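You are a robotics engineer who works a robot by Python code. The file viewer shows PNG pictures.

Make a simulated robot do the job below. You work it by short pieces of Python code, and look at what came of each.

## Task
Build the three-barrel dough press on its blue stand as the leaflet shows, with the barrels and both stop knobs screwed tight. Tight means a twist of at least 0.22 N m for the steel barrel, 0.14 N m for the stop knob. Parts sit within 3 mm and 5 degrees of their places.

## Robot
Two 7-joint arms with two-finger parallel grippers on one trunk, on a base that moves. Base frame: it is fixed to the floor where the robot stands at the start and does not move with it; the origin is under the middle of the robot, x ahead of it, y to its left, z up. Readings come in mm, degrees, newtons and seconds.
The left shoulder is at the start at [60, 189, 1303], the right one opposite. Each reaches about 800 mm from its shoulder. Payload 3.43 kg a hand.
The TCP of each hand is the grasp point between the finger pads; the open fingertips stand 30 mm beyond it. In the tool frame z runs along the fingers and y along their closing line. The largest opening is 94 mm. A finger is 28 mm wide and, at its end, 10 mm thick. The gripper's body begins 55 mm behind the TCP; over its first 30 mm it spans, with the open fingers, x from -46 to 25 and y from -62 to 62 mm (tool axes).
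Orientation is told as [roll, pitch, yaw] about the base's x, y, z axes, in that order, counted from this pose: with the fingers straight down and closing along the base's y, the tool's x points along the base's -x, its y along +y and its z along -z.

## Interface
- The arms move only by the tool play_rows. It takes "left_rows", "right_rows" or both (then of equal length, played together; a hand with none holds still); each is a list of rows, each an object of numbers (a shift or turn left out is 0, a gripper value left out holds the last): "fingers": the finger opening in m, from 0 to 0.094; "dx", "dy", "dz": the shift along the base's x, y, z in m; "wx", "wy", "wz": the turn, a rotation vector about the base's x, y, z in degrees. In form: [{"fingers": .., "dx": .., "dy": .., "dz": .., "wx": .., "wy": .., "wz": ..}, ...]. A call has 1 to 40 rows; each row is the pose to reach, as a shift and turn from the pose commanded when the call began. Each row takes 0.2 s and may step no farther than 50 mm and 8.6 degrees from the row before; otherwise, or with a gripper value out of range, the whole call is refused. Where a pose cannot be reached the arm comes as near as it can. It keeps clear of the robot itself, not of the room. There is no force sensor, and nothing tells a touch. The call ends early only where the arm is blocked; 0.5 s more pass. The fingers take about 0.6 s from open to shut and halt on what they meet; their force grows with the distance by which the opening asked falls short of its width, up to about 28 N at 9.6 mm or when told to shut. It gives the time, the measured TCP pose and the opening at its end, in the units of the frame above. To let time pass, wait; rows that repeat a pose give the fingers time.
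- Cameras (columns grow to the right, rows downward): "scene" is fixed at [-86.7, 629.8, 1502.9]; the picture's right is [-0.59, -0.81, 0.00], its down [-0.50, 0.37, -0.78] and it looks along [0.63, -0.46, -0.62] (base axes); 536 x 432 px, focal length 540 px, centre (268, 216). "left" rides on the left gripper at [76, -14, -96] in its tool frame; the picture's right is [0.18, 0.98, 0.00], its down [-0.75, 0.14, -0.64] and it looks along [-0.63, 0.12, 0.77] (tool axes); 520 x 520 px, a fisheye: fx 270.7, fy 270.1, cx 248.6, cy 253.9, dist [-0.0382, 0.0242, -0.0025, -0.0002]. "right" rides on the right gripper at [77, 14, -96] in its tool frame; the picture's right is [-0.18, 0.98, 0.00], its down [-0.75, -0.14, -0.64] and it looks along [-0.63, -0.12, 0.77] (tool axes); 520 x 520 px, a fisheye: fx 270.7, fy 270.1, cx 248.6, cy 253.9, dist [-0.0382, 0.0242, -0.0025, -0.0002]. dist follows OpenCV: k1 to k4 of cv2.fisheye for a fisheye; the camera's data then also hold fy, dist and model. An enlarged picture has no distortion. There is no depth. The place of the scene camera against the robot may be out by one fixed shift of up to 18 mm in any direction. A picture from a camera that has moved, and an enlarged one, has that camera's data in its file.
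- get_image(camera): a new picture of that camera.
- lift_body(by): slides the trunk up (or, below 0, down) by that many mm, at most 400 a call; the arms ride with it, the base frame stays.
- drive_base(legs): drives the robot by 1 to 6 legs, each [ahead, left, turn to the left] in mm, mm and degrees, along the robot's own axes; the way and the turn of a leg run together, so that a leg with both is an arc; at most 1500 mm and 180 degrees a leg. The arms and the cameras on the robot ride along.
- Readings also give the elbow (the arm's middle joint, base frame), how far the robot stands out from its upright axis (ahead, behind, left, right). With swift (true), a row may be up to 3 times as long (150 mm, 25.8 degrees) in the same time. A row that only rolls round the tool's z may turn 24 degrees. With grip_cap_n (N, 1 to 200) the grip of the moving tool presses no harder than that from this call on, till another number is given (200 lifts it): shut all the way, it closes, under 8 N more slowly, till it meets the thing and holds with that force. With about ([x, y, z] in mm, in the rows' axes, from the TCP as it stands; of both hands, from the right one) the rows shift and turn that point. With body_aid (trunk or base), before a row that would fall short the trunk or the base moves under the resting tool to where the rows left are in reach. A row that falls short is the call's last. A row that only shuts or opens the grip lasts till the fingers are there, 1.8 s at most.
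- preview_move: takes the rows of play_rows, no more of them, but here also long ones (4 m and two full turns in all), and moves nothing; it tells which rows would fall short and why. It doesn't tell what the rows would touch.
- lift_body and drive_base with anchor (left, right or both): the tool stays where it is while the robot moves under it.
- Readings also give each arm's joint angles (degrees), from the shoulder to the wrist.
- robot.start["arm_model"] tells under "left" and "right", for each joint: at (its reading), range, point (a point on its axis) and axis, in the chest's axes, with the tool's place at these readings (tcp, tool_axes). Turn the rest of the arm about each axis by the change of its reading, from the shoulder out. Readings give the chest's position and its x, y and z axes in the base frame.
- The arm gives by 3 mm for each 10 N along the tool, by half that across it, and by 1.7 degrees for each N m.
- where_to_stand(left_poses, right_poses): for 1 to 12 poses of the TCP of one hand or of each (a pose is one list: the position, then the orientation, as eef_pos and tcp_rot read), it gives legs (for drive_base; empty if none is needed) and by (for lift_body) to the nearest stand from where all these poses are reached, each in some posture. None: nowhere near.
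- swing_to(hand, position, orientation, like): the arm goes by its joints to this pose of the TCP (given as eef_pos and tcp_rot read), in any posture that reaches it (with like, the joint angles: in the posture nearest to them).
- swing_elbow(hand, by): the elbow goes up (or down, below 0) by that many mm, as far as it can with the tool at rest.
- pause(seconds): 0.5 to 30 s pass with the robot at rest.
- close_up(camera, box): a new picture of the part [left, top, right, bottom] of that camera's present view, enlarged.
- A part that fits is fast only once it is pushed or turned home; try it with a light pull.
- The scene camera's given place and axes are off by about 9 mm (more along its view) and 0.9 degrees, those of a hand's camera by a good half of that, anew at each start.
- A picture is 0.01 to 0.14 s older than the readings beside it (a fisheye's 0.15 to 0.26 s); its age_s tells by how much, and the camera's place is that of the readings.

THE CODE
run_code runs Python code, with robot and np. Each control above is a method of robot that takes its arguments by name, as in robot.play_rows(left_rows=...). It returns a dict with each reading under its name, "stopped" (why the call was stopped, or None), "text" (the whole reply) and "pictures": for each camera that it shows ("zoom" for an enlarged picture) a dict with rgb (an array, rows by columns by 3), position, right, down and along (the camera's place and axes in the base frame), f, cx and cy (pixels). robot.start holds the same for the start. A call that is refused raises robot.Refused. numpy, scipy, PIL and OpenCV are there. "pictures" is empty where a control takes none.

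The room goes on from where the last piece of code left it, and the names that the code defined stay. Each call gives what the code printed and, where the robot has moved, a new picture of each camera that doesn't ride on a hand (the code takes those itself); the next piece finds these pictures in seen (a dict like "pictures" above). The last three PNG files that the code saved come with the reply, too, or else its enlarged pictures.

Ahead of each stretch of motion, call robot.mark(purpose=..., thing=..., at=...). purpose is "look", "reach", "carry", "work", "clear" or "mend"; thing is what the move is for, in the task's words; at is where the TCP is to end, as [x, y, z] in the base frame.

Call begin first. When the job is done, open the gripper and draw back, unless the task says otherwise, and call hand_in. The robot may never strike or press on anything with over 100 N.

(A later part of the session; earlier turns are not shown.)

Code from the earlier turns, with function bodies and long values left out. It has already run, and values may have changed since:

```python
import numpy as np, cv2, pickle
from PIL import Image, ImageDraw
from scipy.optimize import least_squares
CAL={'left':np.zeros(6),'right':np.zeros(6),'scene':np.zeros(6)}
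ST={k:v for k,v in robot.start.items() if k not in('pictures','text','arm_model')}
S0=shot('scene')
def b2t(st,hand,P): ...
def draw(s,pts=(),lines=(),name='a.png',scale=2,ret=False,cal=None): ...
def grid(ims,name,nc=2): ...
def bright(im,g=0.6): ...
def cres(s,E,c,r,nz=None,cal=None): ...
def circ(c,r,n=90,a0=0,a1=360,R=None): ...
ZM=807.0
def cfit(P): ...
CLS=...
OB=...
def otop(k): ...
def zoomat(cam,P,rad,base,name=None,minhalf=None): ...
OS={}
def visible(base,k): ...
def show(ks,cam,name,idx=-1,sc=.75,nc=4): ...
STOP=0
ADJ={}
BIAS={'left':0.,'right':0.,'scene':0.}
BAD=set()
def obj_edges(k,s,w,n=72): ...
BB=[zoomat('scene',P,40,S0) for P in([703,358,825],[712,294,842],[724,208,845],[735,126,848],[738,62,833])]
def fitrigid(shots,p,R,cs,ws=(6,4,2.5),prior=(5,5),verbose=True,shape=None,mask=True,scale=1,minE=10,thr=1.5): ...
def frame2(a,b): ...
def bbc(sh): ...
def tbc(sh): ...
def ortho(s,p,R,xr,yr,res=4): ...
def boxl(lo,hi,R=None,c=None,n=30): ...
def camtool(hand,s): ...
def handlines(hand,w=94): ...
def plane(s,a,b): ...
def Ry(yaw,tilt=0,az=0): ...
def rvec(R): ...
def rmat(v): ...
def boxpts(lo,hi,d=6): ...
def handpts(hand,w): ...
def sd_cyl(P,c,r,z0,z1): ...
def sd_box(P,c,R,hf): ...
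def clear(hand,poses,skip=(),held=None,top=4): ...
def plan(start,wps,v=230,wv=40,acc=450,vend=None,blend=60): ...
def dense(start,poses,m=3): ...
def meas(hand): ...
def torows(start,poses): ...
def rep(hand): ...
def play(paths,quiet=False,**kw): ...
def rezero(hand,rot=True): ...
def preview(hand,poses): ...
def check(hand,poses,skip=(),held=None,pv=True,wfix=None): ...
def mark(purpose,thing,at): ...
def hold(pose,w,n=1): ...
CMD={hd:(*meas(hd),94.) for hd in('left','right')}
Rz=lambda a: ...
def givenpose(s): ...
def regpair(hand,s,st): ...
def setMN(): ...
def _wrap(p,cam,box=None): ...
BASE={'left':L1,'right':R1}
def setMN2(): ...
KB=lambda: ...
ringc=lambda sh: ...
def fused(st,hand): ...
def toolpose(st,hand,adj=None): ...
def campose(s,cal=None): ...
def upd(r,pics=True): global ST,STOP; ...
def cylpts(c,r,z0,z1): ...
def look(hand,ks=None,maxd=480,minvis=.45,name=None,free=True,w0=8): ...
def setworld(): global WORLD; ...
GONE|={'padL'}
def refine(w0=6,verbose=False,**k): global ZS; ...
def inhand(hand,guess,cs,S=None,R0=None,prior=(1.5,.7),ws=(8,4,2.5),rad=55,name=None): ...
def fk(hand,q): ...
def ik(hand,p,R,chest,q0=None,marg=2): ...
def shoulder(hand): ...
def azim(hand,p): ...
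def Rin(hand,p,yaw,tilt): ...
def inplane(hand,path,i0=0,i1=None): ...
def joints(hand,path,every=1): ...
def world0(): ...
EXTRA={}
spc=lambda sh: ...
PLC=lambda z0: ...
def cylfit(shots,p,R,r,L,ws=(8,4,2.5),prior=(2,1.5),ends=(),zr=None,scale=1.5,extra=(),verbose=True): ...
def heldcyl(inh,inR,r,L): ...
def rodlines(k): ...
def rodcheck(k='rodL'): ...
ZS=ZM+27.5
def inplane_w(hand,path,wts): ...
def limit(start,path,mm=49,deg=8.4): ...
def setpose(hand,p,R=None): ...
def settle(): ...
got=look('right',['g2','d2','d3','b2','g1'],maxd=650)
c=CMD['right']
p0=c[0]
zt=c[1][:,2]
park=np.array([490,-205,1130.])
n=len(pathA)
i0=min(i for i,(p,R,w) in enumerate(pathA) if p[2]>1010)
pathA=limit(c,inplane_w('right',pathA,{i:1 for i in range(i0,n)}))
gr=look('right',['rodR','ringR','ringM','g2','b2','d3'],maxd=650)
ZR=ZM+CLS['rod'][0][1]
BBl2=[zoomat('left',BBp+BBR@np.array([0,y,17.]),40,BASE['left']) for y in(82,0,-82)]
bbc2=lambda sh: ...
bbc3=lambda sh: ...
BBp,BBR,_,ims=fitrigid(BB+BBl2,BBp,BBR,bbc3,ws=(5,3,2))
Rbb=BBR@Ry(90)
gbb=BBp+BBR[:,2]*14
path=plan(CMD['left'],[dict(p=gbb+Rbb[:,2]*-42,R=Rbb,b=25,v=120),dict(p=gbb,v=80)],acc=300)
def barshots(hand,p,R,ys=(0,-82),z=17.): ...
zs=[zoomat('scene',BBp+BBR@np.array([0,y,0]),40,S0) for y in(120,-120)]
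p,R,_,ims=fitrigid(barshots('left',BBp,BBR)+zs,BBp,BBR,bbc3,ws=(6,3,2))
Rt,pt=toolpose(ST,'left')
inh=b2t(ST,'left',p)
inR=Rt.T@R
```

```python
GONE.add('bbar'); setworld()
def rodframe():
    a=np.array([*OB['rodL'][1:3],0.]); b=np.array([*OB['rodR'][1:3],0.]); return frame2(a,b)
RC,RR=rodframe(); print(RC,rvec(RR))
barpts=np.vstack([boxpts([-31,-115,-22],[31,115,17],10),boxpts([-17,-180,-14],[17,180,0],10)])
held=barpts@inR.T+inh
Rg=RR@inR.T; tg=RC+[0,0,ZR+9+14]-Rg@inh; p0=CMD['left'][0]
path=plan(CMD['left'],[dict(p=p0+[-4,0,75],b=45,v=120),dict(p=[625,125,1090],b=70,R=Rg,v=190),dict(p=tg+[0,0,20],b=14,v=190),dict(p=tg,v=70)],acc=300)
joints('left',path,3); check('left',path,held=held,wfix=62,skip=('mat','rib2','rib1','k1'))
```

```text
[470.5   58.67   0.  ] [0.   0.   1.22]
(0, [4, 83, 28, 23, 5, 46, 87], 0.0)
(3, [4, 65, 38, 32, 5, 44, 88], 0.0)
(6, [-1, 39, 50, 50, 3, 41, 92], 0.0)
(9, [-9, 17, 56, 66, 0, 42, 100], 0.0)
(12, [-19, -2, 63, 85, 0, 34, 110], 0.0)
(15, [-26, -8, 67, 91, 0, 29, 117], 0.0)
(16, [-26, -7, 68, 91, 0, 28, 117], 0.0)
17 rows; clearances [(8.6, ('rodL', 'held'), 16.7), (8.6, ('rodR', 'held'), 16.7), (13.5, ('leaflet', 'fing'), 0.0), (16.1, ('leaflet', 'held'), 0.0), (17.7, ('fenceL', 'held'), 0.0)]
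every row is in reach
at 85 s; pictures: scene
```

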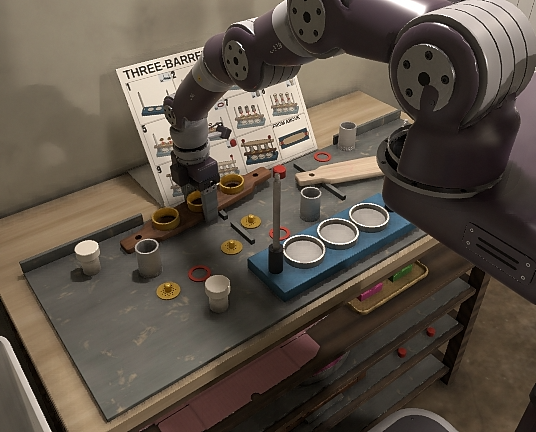

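```python
tg=RC+[0,0,ZR+14+14]-Rg@inh
path=plan(CMD['left'],[dict(p=p0+[-4,0,75],b=45,v=120),dict(p=[625,125,1092],b=70,R=Rg,v=190),dict(p=tg+[0,0,14],b=12,v=190),dict(p=tg,v=70)],acc=300)
mark('carry','barrel bar',tg); play({'left':path},quiet=True); settle(); rep('left')
gr=look('right',['ringR','g2','b2','d3'],maxd=650); gl=look('left',['g2','d3','d2','b2','g1','b1'],maxd=650)
refine(6,sadj=(.06,.6)); show(gr,'right','c.png',sc=.5,nc=6);show(gl,'left','b.png',sc=.5,nc=6)
Rt,pt=toolpose(ST,'left'); p=pt+Rt@inh; R=Rt@inR
zs=[zoomat('scene',p+R@np.array([0,y,0]),40,S0) for y in(120,)]; zr=[zoomat('right',p+R@np.array([0,y,0]),35,BASE['right']) for y in(-146,)]
SS=barshots('left',p,R)+zs+zr
p,R,_,ims=fitrigid(SS,p,R,bbc3,ws=(8,4,2),prior=(2,1)); 
ims[2]=bright(draw(zs[0],lines=rodlines('rodL')+[circ(p+R@[0,146,0],6.65)],ret=True,scale=1),.8);ims[3]=bright(draw(zr[0],lines=rodlines('rodR')+[circ(p+R@[0,-146,0],6.65)],ret=True,scale=1),.8)
grid(ims,'a.png',2)
def barerr(p,R,T=14):
    for k,y in(('rodL',146),('rodR',-146)): print(k,p+R@np.array([0,y,-T])-[*OB[k][1:3],ZR])
    print('rot err',rvec(R@RR.T))
barerr(p,R); print(b2t(ST,'left',p),inh,rvec(Rt.T@R@inR.T))
```

```text
left t 89.5 pos [ 472.87   56.99 1079.06] rpy [-0.4, 0.0, 91.3] w 59.5 err [ 2.53 -2.13  1.45] [-0.11 -0.24  0.17] j [-26.2, -5.7, 64.3, 92.9, -0.4, 28.1, 117.7] chest [144.6, 0.1, 1293.2]
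seen ['ringR', 'g2', 'b2', 'd3']
seen ['g2', 'd3', 'b2']
ZM 809.43 adj {'left': array([ 0.02,  0.01, -0.01, -0.72,  0.48, -0.11]), 'right': array([-0.02,  0.01, -0.01, -0.04,  0.05,  0.08])} worst new [(0.14, 'b2', 'left'), (0.15, 'g2', 'right')]
p [ 472.33   57.59 1064.75] eul [-0.05 -0.06  1.28] shape [] sd [0.05 0.05 0.04 0.02 0.15 0.02]
[('l', 3, 61, 0.36), ('l', 3, 11, 0.14), ('l', 4, 72, 0.44), ('s', 0, 72, 0.14), ('s', 2, 55, 0.17), ('r', 1, 72, 0.22)]
rodL [ 1.62 -1.09 14.5 ]
rodR [ 1.87 -1.03 14.76]
rot err [-0.05 -0.06  0.06]
[-0.12 -0.09 14.2 ] [ 0.47 -0.12 13.5 ] [-0.17 -0.04  0.1 ]
at 90 s; pictures: scene, c.png, b.png, a.png
```

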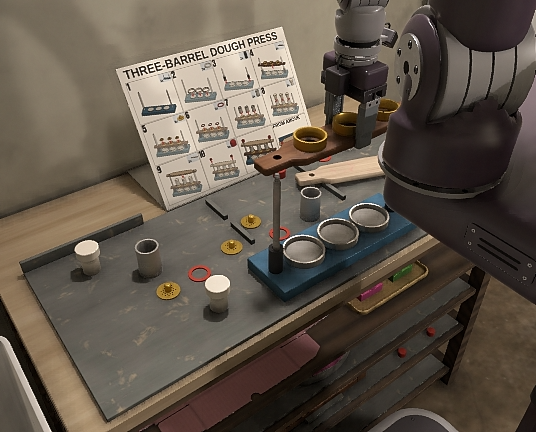

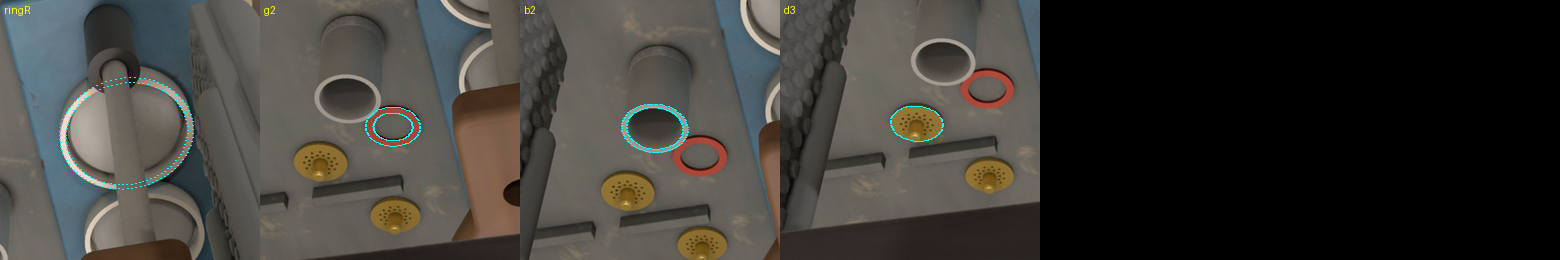

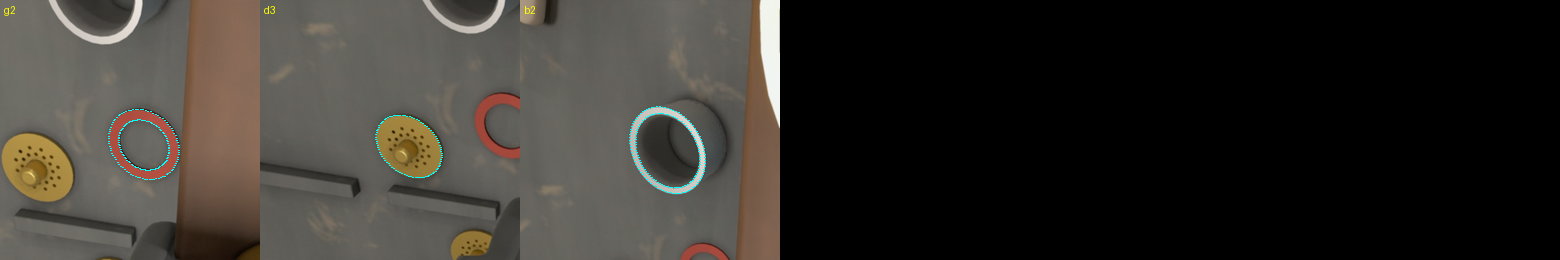

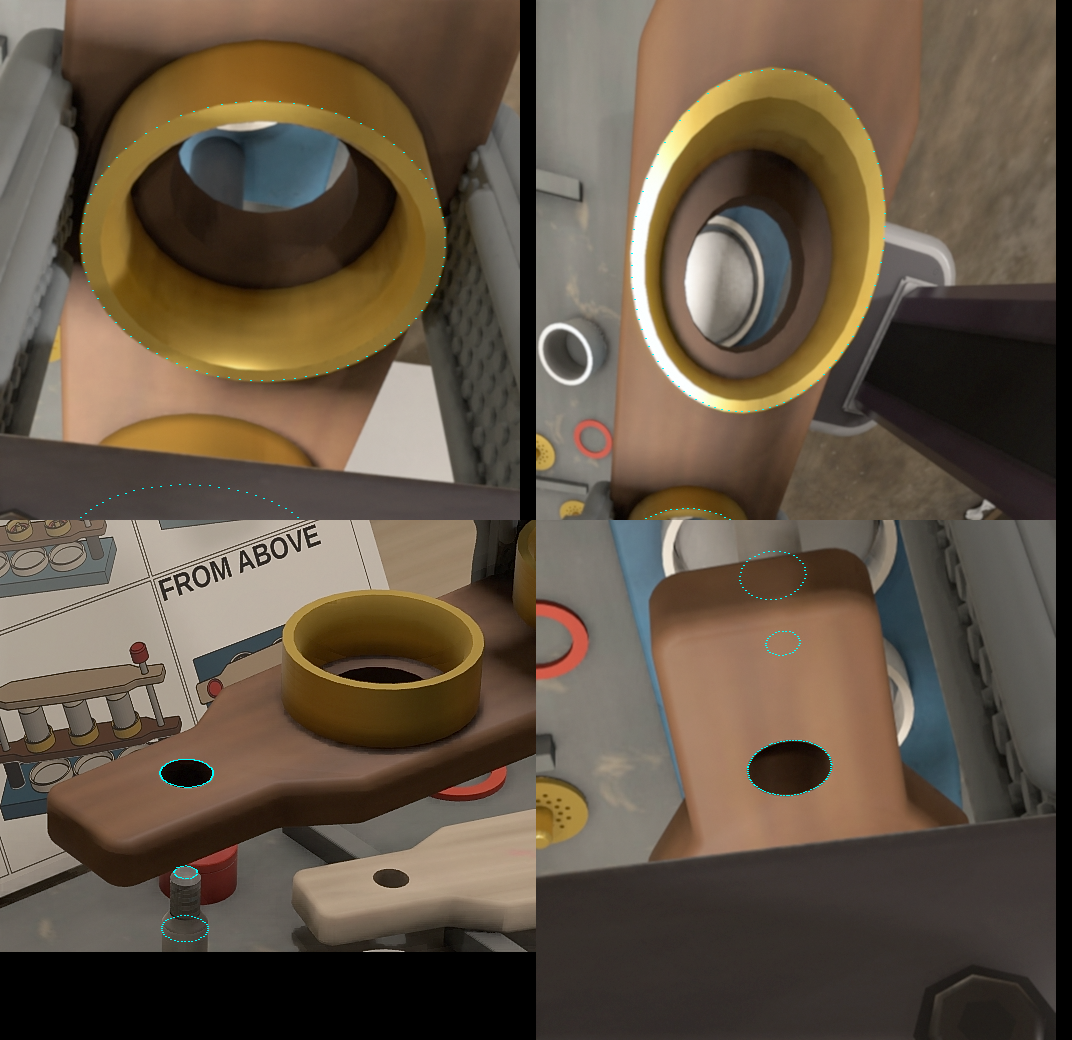

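```python
c=CMD['left'][0]; d=np.array([-1.75,1.05,0]); end=c+d+[0,0,-164.1]; pb=p+d
path=plan(CMD['left'],[dict(p=c+d+[0,0,-8],b=3,v=30),dict(p=c+d+[0,0,-52],v=35)],acc=150)
mark('carry','barrel bar',end); play({'left':path},quiet=True); settle(); rep('left')
p=pb+[0,0,-52]
gr=look('right',['g2','b2','d3'],maxd=650); gl=look('left',['g2','d3','b2'],maxd=650); refine(6,sadj=(.06,.6))
zs=[zoomat('scene',p+R@np.array([0,y,0]),40,S0) for y in(120,)]; zr=[zoomat('right',p+R@np.array([0,y,0]),35,BASE['right']) for y in(-146,)]
p,R,_,ims=fitrigid(barshots('left',p,R)+zs+zr,p,R,lambda sh:[c for c in bbc3(sh) if c[2]>0],ws=(6,4,2),prior=(2,1)); grid(ims[2:],'a.png'); barerr(p,R); rodcheck()
```

```text
left t 92.3 pos [ 470.16   59.81 1025.47] rpy [-0.4, 0.0, 91.2] w 59.5 err [ 1.57 -0.36 -0.15] [-0.08 -0.34  0.14] j [-26.1, 1.9, 68.7, 88.8, -0.5, 20.1, 117.7] chest [144.7, 0.0, 1293.2]
seen ['g2', 'b2', 'd3']
seen ['g2', 'd3', 'b2']
ZM 809.42 adj {'left': array([ 0.01,  0.03, -0.01, -0.57, -0.55,  0.24]), 'right': array([-0.01,  0.01, -0.01,  0.07,  0.14, -0.01])} worst new [(0.13, 'b2', 'left'), (0.14, 'd3', 'right')]
p [ 469.98   59.31 1011.85] eul [-0.07 -0.27  1.2 ] shape [] sd [0.06 0.04 0.05 0.04 0.18 0.04]
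[('l', 1, 55, 0.63), ('l', 1, 12, 0.12), ('l', 2, 72, 0.2), ('s', 0, 72, 0.14), ('r', 2, 24, 0.4)]
rodL [ -0.5    0.63 -38.45]
rodR [ -0.64   0.69 -38.09]
rot err [-0.06 -0.27 -0.02]
rodL tip moved [-0.12  0.09]
at 92 s; pictures: scene, a.png
```

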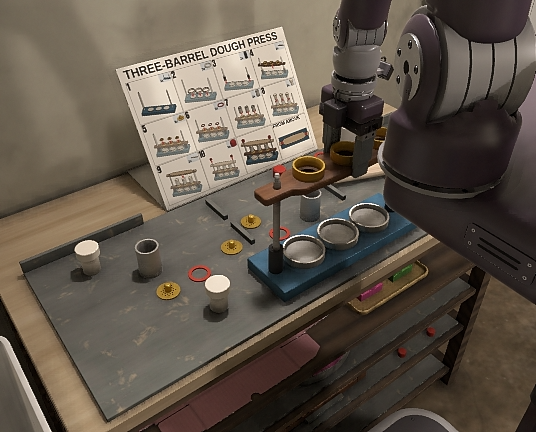

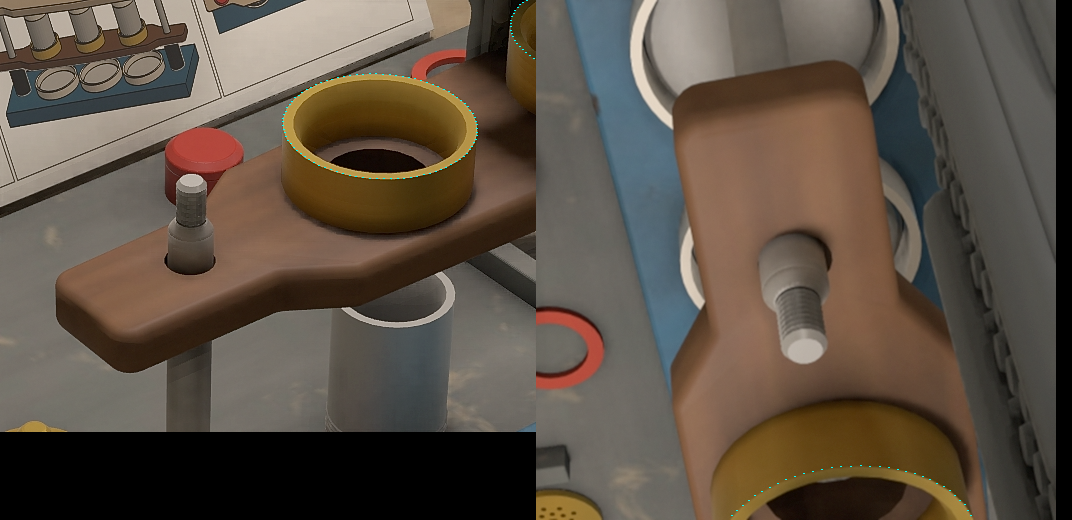

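```python
c=CMD['left'][0]; d=np.array([.5,-.5,0]); dz=p[2]-(ZS+49.7+14)+.5; end=c+d-[0,0,dz]
path=plan(CMD['left'],[dict(p=c+d+[0,0,-15],b=5,v=60),dict(p=end+[0,0,10],v=70,b=2),dict(p=end,v=25)],acc=150)
assert 'every row' in robot.preview_move(left_rows=torows(CMD['left'],path))['text']
mark('carry','barrel bar',end); play({'left':path},quiet=True); settle(); rep('left')
p=RC+[0,0,ZS+63.7]
gr=look('right',['g2','b2','d3'],maxd=650); gl=look('left',['g2','d3','b2'],maxd=650); refine(6,sadj=(.06,.6))
zs=[zoomat('scene',p+R@np.array([0,y,0]),40,S0) for y in(120,)]; zr=[zoomat('right',p+R@np.array([0,y,0]),55,BASE['right']) for y in(-110,)]
p,R,_,ims=fitrigid(barshots('left',p,R)+zs+zr,p,R,lambda sh:[c for c in bbc3(sh) if c[2]>0],ws=(8,4,2),prior=(2,1)); grid(ims[2:],'a.png'); barerr(p,R); rodcheck(); print(p[2]-ZS)
```

```text
left t 95.5 pos [469.96  57.51 914.91] rpy [-0.4, 0.0, 91.2] w 59.5 err [ 0.87 -2.16  1.02] [-0.03 -0.31  0.12] j [-26.4, 24.5, 73.3, 73.1, -1.4, 8.6, 119.0] chest [144.9, 0.1, 1293.2]
seen ['g2', 'b2', 'd3']
seen ['g2', 'd3', 'b2']
ZM 809.40 adj {'left': array([-0.  ,  0.03,  0.04, -0.15,  0.27,  0.24]), 'right': array([-0.01,  0.01, -0.01,  0.11,  0.07, -0.02])} worst new [(0.17, 'b2', 'left'), (0.25, 'g2', 'left')]
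p [470.04  57.82 901.23] eul [ 0.01 -0.17  1.33] shape [] sd [0.06 0.03 0.05 0.04 0.18 0.04]
[('l', 1, 53, 0.26), ('l', 2, 72, 0.23), ('s', 0, 72, 0.1), ('s', 1, 12, 0.32), ('r', 2, 61, 0.19)]
rodL [  -0.79   -0.83 -148.86]
rodR [  -0.3    -0.76 -148.92]
rot err [ 0.02 -0.17  0.11]
rodL tip moved [-0.13  0.1 ]
64.32862790894819
at 96 s; pictures: scene, a.png
```

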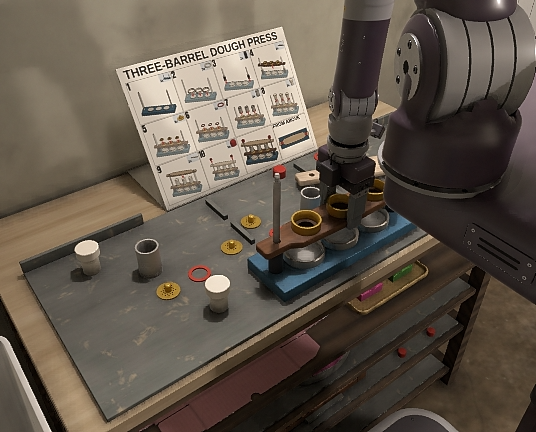

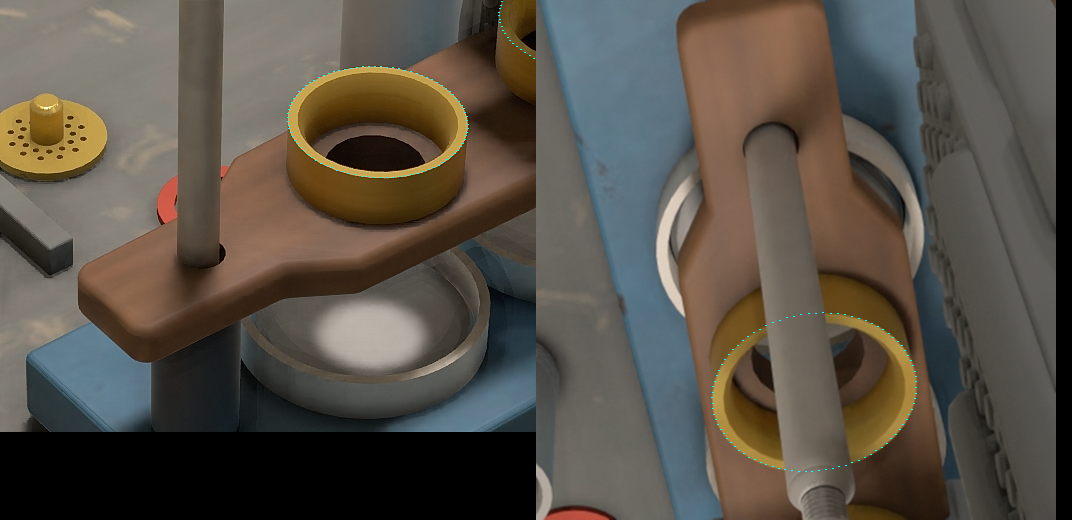

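```python
BARp,BARR=p.copy(),R.copy()
CLS['sock']=[(25.9,17.0,1)]
for k,y in(('sL',82),('sM',0),('sR',-82)):
    q=BARp+BARR@[0,y,0]; OB[k]=['sock',q[0],q[1],901.0-ZM]
EXTRA['bar']=('b',np.array([*BARp[:2],894]),RR,np.array([31,180,7]))
for k in('sL','sM','sR'): EXTRA[k]=('c',OB[k][1:3],26,901,918)
setworld()
def locate(hand,ks,name=None,minvis=.45,prior=(.06,.7),ws=(10,5,2.5),maxd=650,start=None,quiet=False):
    """correct this stop's hand pose from parts whose places are known"""
    if start is not None: setpose(hand,start)
    b=BASE[hand]; ss=[]
    for k in ks:
        if visible(b,k)>=minvis and np.linalg.norm(otop(k)-campose(b)[1])<maxd: ss.append((k,zoomat(hand,otop(k),CLS[OB[k][0]][0][0]+10,b)))
    a=ADJ.get((hand,STOP),np.zeros(6)).copy(); a0=a.copy() if start is not None else np.zeros(6)
    for w in ws:
        O=[(k,s,i,E) for k,s in ss for i,E in obj_edges(k,s,w)]
        if not O: print('nothing seen'); return ss
        def rs(x,pr=True):
            r=[cres(s,E,otop(k),CLS[OB[k][0]][i][0],cal={hand:CAL[hand],'adj':x})-BIAS[hand]*CLS[OB[k][0]][i][2] for k,s,i,E in O]
            if not pr: return r
            r=np.concatenate(r); sc=max(.5,w/4); r=np.sign(r)*sc*np.sqrt(np.log1p((r/sc)**2))/1.5
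            return np.r_[r,x[:3]/prior[0],(x[3:]-a0[3:])/prior[1]]
        so=least_squares(rs,a); a=so.x; ADJ[hand,STOP]=a
    if not quiet: print(hand,'adj',a,'vs aim',meas(hand)[0]-CMD[hand][0],rvec(meas(hand)[1]@CMD[hand][1].T),[(k,len(E),round(float(np.median(abs(r))),2)) for (k,s,i,E),r in zip(O,rs(a,False))])
    ims=[]
    for k,s in ss:
        im=bright(draw(s,lines=[circ(otop(k),r) for r,_,_ in CLS[OB[k][0]]],ret=True,scale=.75),.8); ImageDraw.Draw(im).text((4,4),k,fill=(255,255,0)); ims.append(im)
    if name and ims: grid(ims,name,4)
    return ss
def safe(hand,path,skip=(),held=None,wfix=None,mn=5,pv=True):
    D=dense(CMD[hand],path)
    if wfix is not None: D=[(p,R,max(w,wfix)) for p,R,w in D]
    c=clear(hand,D,skip,held,4); print(len(path),'rows',[(d,k,round(i/3)) for d,k,i in c]); assert c[0][0]>=mn,'too close'
    if pv:
        t=robot.preview_move(**{hand+'_rows':torows(CMD[hand],path[:40])})['text']
        assert 'every row' in t,t
def go(hand,path,purpose,thing,at=None,st=True,**kw):
    mark(purpose,thing,path[-1][0] if at is None else at); play({hand:limit(CMD[hand],path)},quiet=True,**kw)
    if st: settle()
    print(hand,'t',ST['t'],'w',ST[hand+'_width'],'err',meas(hand)[0]-CMD[hand][0],rvec(meas(hand)[1]@CMD[hand][1].T),'j',ST[hand+'_joint angles'])
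def release(hand,w,thing,**kw):
    mark('clear',thing,CMD[hand][0]); play({hand:hold(CMD[hand],w)},quiet=True,**kw)
z=zoomat('scene',[*OB['d2'][1:3],ZM+10],20,S0,minhalf=20)
_,_,sh,ims=fitrigid([z],[*OB['d2'][1:3],ZM],np.eye(3),lambda sh:[([0,0,sh[0]],sh[1],0),([0,0,3.3],sh[2],0,[(-70,70)])],shape=[18.5,3,5.7],prior=(.01,.01),ws=(6,3,2),scale=1.5)
ims+=[bright(draw(z,lines=[circ([*OB['d2'][1:3],ZM+hh],5.7) for hh in(11,15.5)],ret=True,scale=1.5),.8)];grid(ims,'a.png')
```

```text
p [586.02 221.2  809.4 ] eul [-0.  0.  0.] shape [18.35  4.03  6.86] sd [0.01 0.01 0.01 0.01 0.01 0.01]
[('s', 0, 72, 0.18), ('s', 1, 27, 0.47)]
at 96 s; pictures: a.png
```

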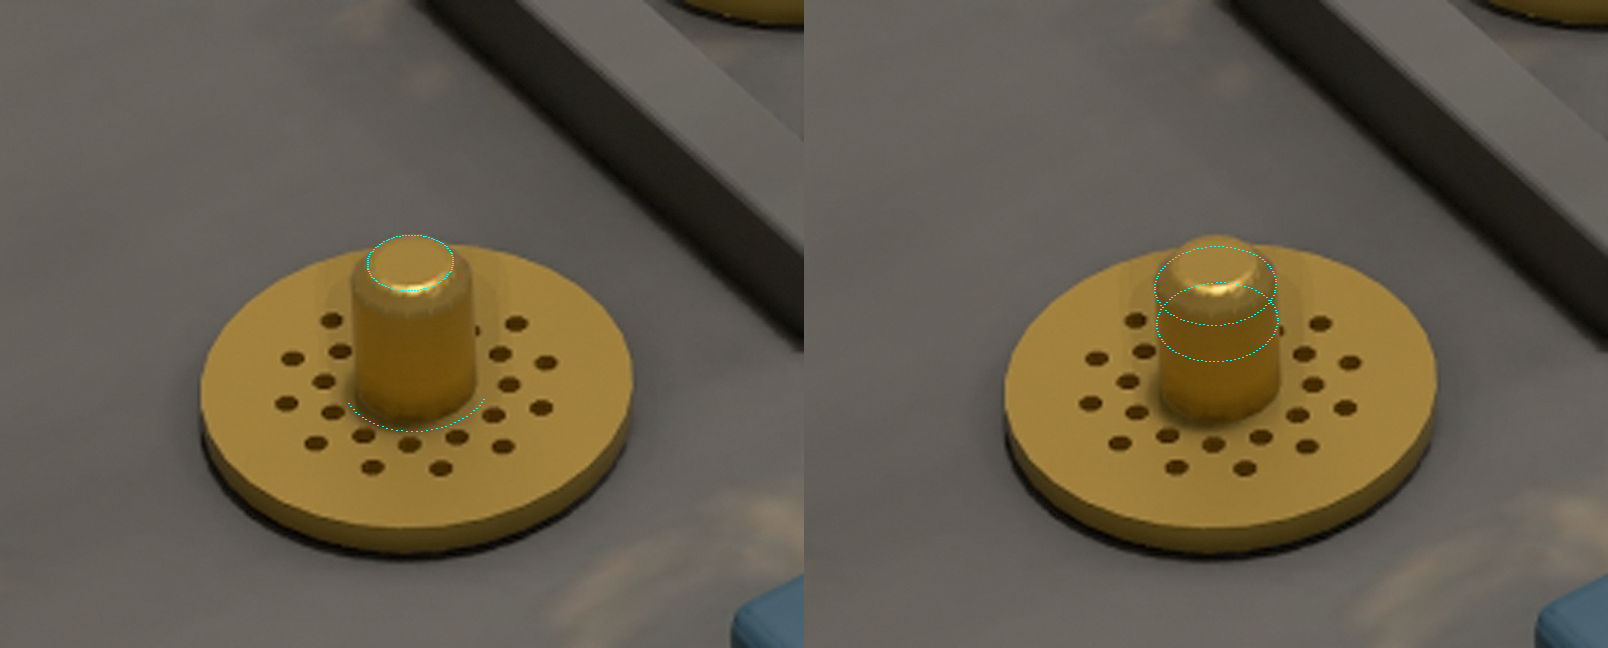

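```python
TIPD=10.5
rezero('left',rot=False); c=CMD['left']; p0=c[0]
tg=np.array([*OB['d1'][1:3],ZM+TIPD+30]); Rg=rmat([0,.3,0])@Ry(90)
path=plan((p0,c[1],76.),[dict(p=p0+[0,0,60],b=22,v=150),dict(p=[575,95,975],b=60,w=50),dict(p=[575,300,970],b=70,w=30),dict(p=tg+[0,0,75],b=30,w=26,R=Rg),dict(p=tg+[0,0,32],v=120)])
CMD['left']=(p0,c[1],76.); safe('left',path,skip=('bar',),mn=4); CMD['left']=c
release('left',76,'barrel bar')
go('left',path,'reach','brass die',tg)
locate('left',['d1','g1'],'a.png')
zs=[zoomat('scene',BARp+BARR@np.array([0,y,10]),40,S0) for y in(82,0,-82)]; 
locate('right',['g2','b2','d3']); zr=[zoomat('right',BARp+BARR@np.array([0,y,10]),45,BASE['right']) for y in(-82,0,82)]
BARp,BARR,_,ims=fitrigid(zs+zr,BARp,BARR,lambda sh:[c for c in bbc3(sh) if c[2]>0],ws=(5,3,2),prior=(2,.3)); grid(ims,'b.png',3); barerr(BARp,BARR)
```

```text
15 rows [(11.8, ('sM', 'fing'), 0), (18.1, ('b1', 'fing'), 15), (25.4, ('d1s', 'fing'), 15), (26.7, ('rodR', 'cam'), 1)]
left t 101.6 w 26.0 err [ 0.15  1.39 -1.87] [ 0.16 -0.14 -0.07] j [27.6, 48.9, 55.4, 54.3, -0.7, 21.5, 62.9]
left adj [ 0.02  0.   -0.   -0.24  0.04  0.77] vs aim [-0.09  1.43 -1.1 ] [ 0.18 -0.13 -0.07] [('d1', 63, 0.22), ('g1', 72, 0.14), ('g1', 72, 0.27)]
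right adj [ 0.   -0.01 -0.04  0.19  0.49  0.06] vs aim [0.55 1.38 1.03] [-0.04  0.01 -0.24] [('g2', 49, 0.17), ('g2', 72, 0.07), ('b2', 72, 0.08), ('b2', 72, 0.07), ('d3', 72, 0.11)]
p [470.42  57.73 900.95] eul [-0.02 -0.02  1.01] shape [] sd [0.04 0.04 0.03 0.03 0.09 0.03]
[('s', 0, 72, 0.09), ('s', 1, 52, 0.11), ('s', 0, 52, 0.1), ('s', 1, 72, 0.1), ('s', 2, 56, 0.14), ('s', 1, 61, 0.09), ('s', 2, 61, 0.15), ('r', 1, 38, 0.16), ('r', 2, 60, 0.15), ('r', 1, 68, 0.14), ('r', 2, 47, 0.13), ('r', 1, 68, 0.18)]
rodL [   0.36   -0.92 -149.22]
rodR [  -0.76   -0.87 -149.13]
rot err [-0.02 -0.02 -0.21]
at 102 s; pictures: scene, a.png, b.png
```

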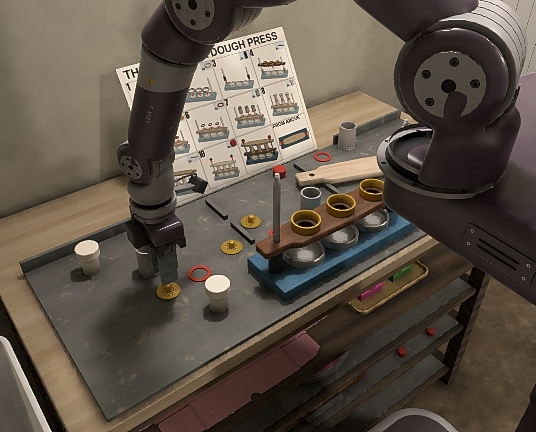

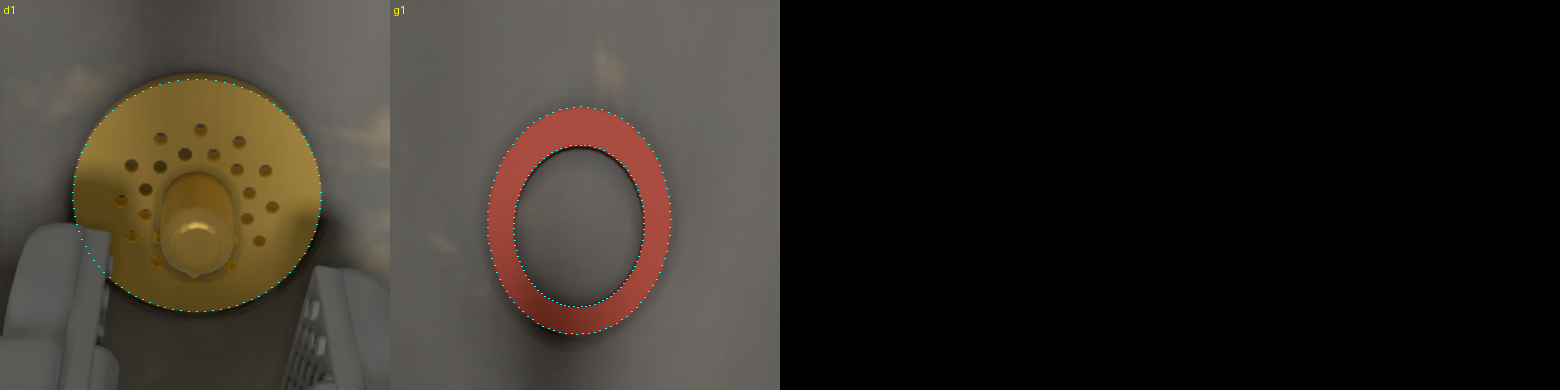

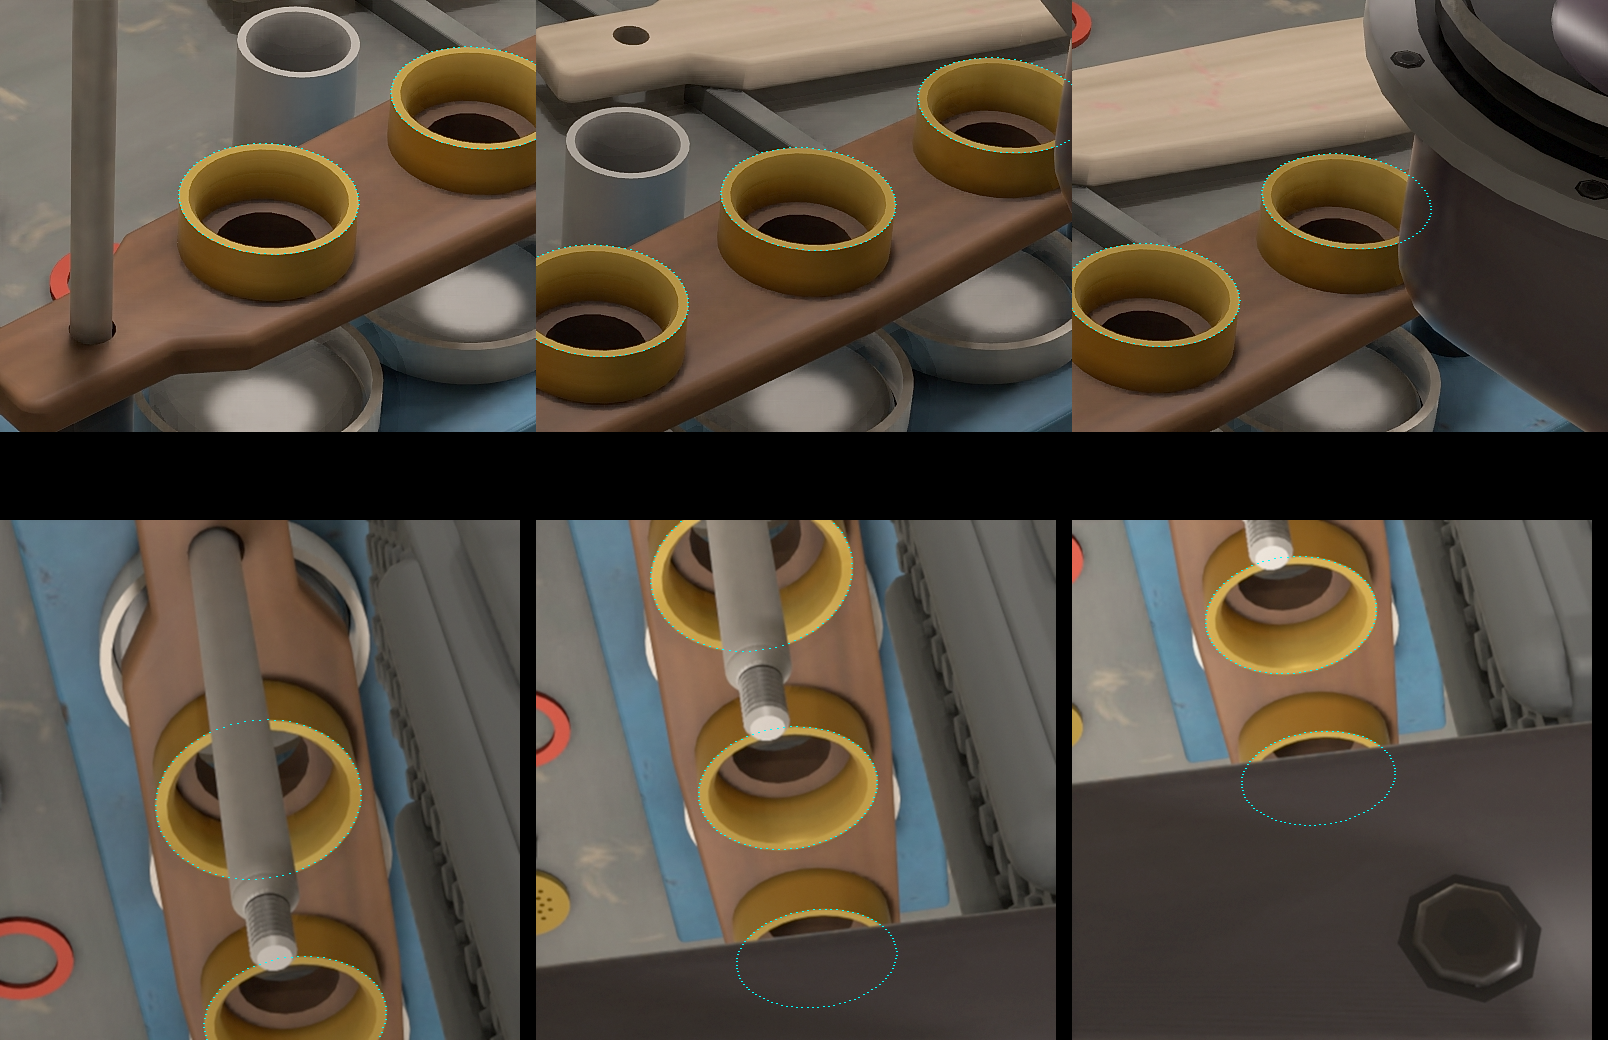

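```python
def setsock():
    for k,y in(('sL',82),('sM',0),('sR',-82)):
        q=BARp+BARR@[0,y,0]; OB[k]=['sock',q[0],q[1],BARp[2]-ZM]
setsock(); ZB=BARp[2]
def pick(hand,key,tg,R,wclose,thing,v=80,skip=(),mn=1.5,**kw):
    rezero(hand,rot=True); c=CMD[hand][0]; dz=c[2]-tg[2]
    path=plan(CMD[hand],[dict(p=tg+[0,0,dz*.55],R=R,b=8,v=v),dict(p=tg,v=v)],acc=250)
    safe(hand,path,skip=skip,mn=mn,pv=False)
    go(hand,path+hold(path[-1],wclose),'reach',thing,tg,**kw); setpose(hand,tg)
    GONE.add(key); setworld()
def fitheld(hand,P,cs,rad,name=None,ws=(8,4,2.5),prior=(1,.5),extra=(),R0=None,scene=False):
    ss=[zoomat(hand,P,rad,BASE[hand])]
    if scene: ss.append(zoomat('scene',P,rad,S0))
    p,R,_,ims=fitrigid(ss,P,np.eye(3) if R0 is None else R0,lambda sh:cs,prior=prior,ws=ws,scale=1.3)
    if name: grid(ims,name,len(ims))
    return p,R,ss
DIEC=[([0,0,0],20.43,1)]
pick('left','d1',np.array([*OB['d1'][1:3],ZM+TIPD+30]),Ry(90),0,'brass die')
p,R,ss=fitheld('left',otop('d1'),DIEC,30,'a.png',prior=(.5,.3)); inh=b2t(ST,'left',p); inR=toolpose(ST,'left')[0].T@R; print(inh)
```

```text
4 rows [(7.1, ('d1s', 'fing'), 2), (7.5, ('d1', 'fing'), 4), (10.5, ('mat', 'fing'), 4), (16.0, ('b1', 'fing'), 2)]
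left t 103.9 w 9.9 err [ 0.96 -1.33 -0.35] [-0.21 -0.02 -0.07] j [27.5, 55.5, 53.9, 50.4, 0.6, 20.2, 61.8]
p [553.57 374.03 813.04] eul [-0.04  0.04 -0.  ] shape [] sd [0.07 0.18 0.42 0.29 0.29 0.3 ]
[('l', 0, 29, 0.28)]
[-1.06 -0.14 36.86]
at 104 s; pictures: scene, a.png
```

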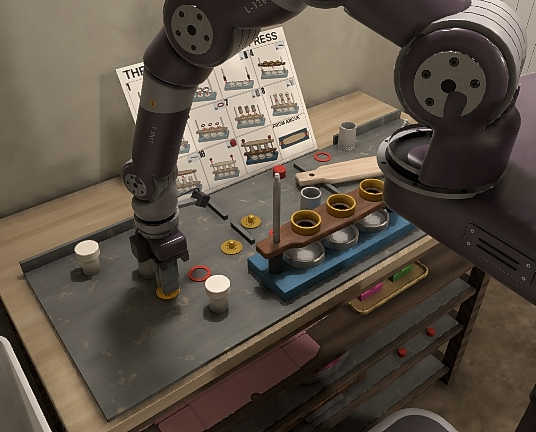

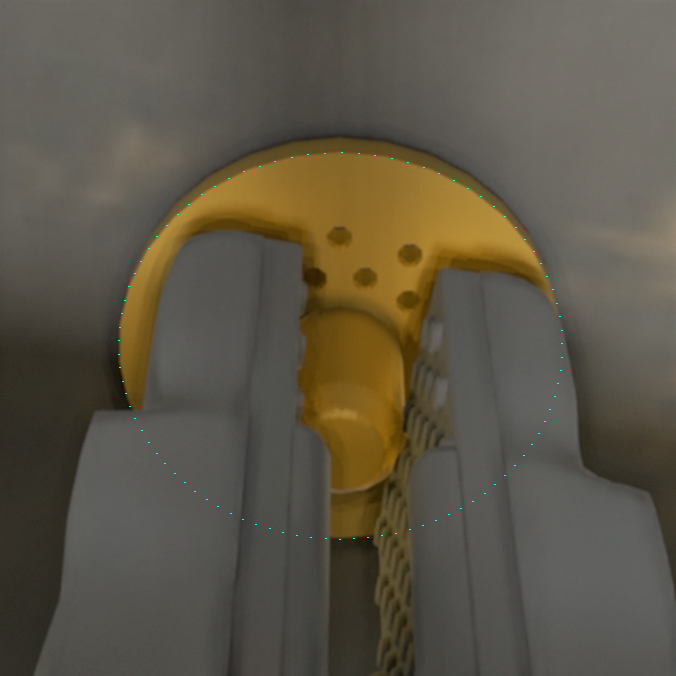

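```python
held=heldcyl(inh,inR,20.5,3.3)
Rg=Ry(90); tg=np.array([*OB['sL'][1:3],ZB+17+6+3.3])-Rg@inh; p0=CMD['left'][0]
path=plan(CMD['left'],[dict(p=p0+[0,0,70],b=40),dict(p=[572,250,985],b=60),dict(p=[555,tg[1]-10,995],b=40),dict(p=tg+[0,-8,32],b=18,v=170),dict(p=tg,v=90)])
safe('left',path,held=held,wfix=11,skip=('mat',),mn=4)
go('left',path,'carry','brass die',tg)
def align(hand,sock,others,inh,inR,cs,rad=36,scene=True,zbot=3.3):
    locate(hand,others+[sock],'b.png')
    Rt,pt=toolpose(ST,hand); P=pt+Rt@inh
    ss=[zoomat(hand,P,rad,BASE[hand])]+([zoomat('scene',P,rad,S0)] if scene else [])
    p,R,_,ims=fitrigid(ss,P,Rt@inR,lambda sh:cs,prior=(.7,.5),ws=(6,3,2))
    grid([bright(draw(s,lines=[circ(p+R@c[0],c[1],R=R) for c in cs]+[circ(otop(sock),CLS[OB[sock][0]][0][0])],ret=True,scale=1.3),.8) for s in ss],'a.png',len(ss))
    e=p-R[:,2]*zbot-otop(sock); print('in hand',b2t(ST,hand,p),'was',inh,'bottom - mouth',e,'tilt',np.degrees(R[:2,2])); return e
e=align('left','sL',['sM','g2','d3'],inh,inR,DIEC)
```

```text
14 rows [(5.9, ('sL', 'held'), 14), (14.0, ('rodL', 'body'), 14), (16.1, ('sL', 'fing'), 14), (22.9, ('bar', 'held'), 14)]
left t 107.7 w 9.9 err [ 0.06 -0.92  0.86] [-0.21 -0.   -0.06] j [-10.8, 10.3, 73.1, 86.8, 0.9, 9.6, 99.8]
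left adj [ 0.02 -0.    0.01  0.26  0.13 -0.08] vs aim [ 0.31 -0.79  0.78] [-0.18 -0.   -0.05] [('sM', 72, 0.24), ('g2', 72, 0.12), ('g2', 72, 0.11), ('d3', 72, 0.08), ('sL', 37, 0.27)]
p [469.31 139.26 926.99] eul [-0.08  0.04  0.02] shape [] sd [0.09 0.1  0.15 0.41 0.42 0.5 ]
[('l', 0, 22, 0.16), ('s', 0, 29, 0.17)]
in hand [-1.52 -0.15 37.88] was [-1.06 -0.14 36.86] bottom - mouth [ 0.33 -0.46  5.75] tilt [0.04 0.08]
at 108 s; pictures: scene, b.png, a.png
```

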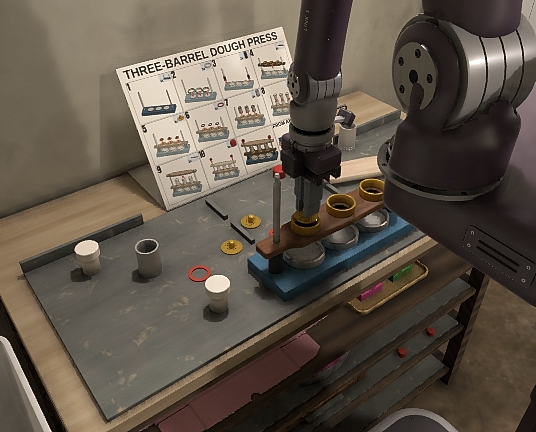

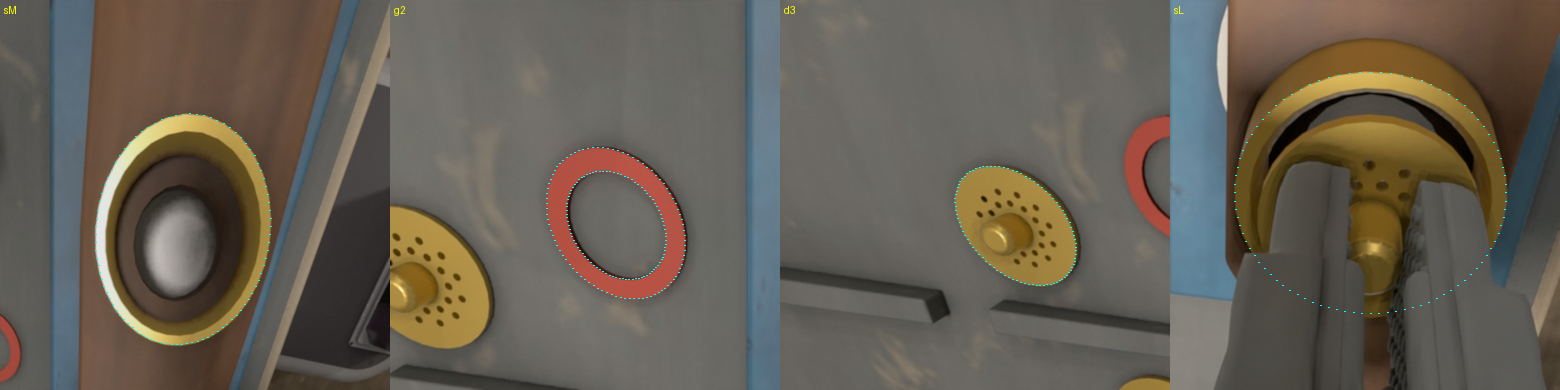

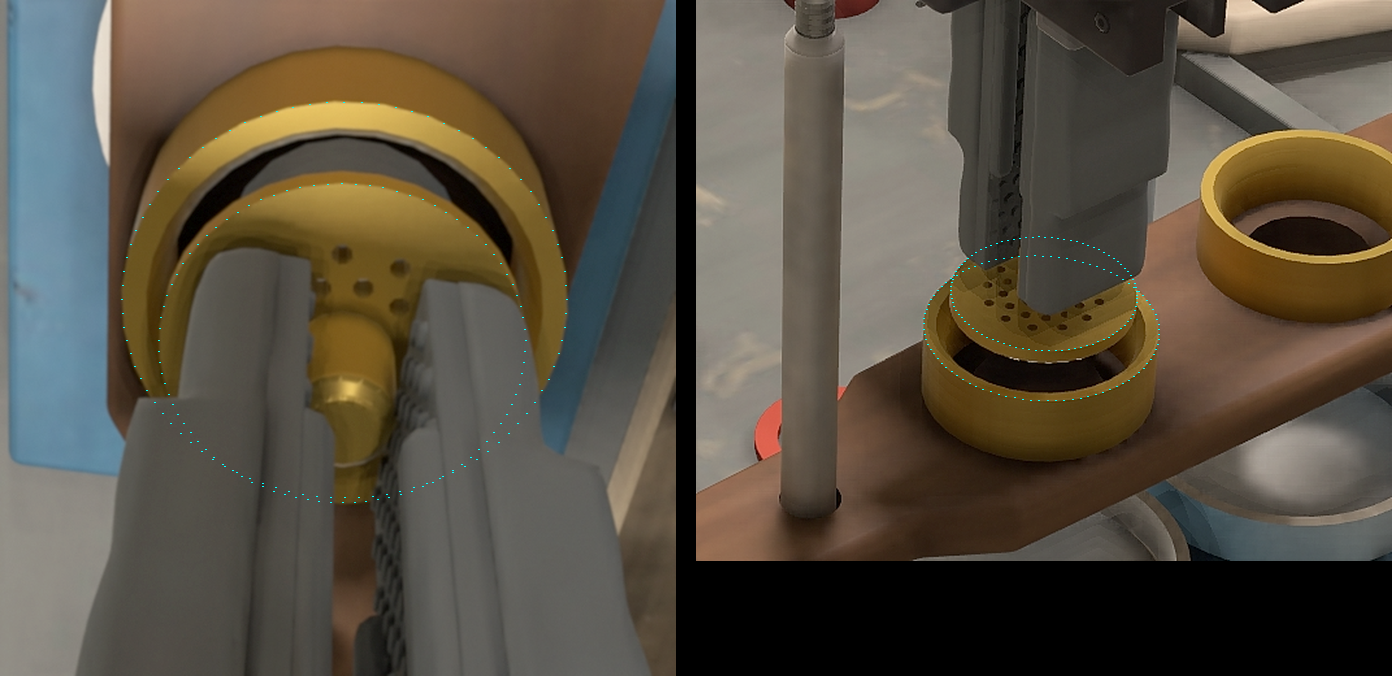

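```python
def lower(hand,e,dz,thing,v=35,st=True,**kw):
    c=CMD[hand][0]; d=np.array([-e[0],-e[1],0]); end=c+d+[0,0,-dz]
    path=plan(CMD[hand],[dict(p=c+d+[0,0,-min(3,dz/3)],b=1.5,v=25),dict(p=end,v=v)],acc=150)
    go(hand,path,'carry',thing,st=st,**kw)
lower('left',e,5.75+11.2+2.5,'brass die')
zs=zoomat('scene',otop('sL'),36,S0); zh=zoomat('left',otop('sL'),36,BASE['left'])
i1=[bright(draw(s,ret=True,scale=1),.8) for s in(zh,zs)]
release('left',14.5,'brass die'); print(ST['left_width'])
zs=zoomat('scene',otop('sL'),36,S0); zh=zoomat('left',otop('sL'),36,BASE['left'])
grid(i1+[bright(draw(s,ret=True,scale=1),.8) for s in(zh,zs)],'a.png')
```

```text
left t 109.3 w 9.9 err [ 1.19 -1.25  0.09] [-0.16  0.01 -0.  ] j [-10.8, 14.7, 74.0, 83.5, 1.1, 7.7, 99.5]
13.7
at 110 s; pictures: scene, a.png
```

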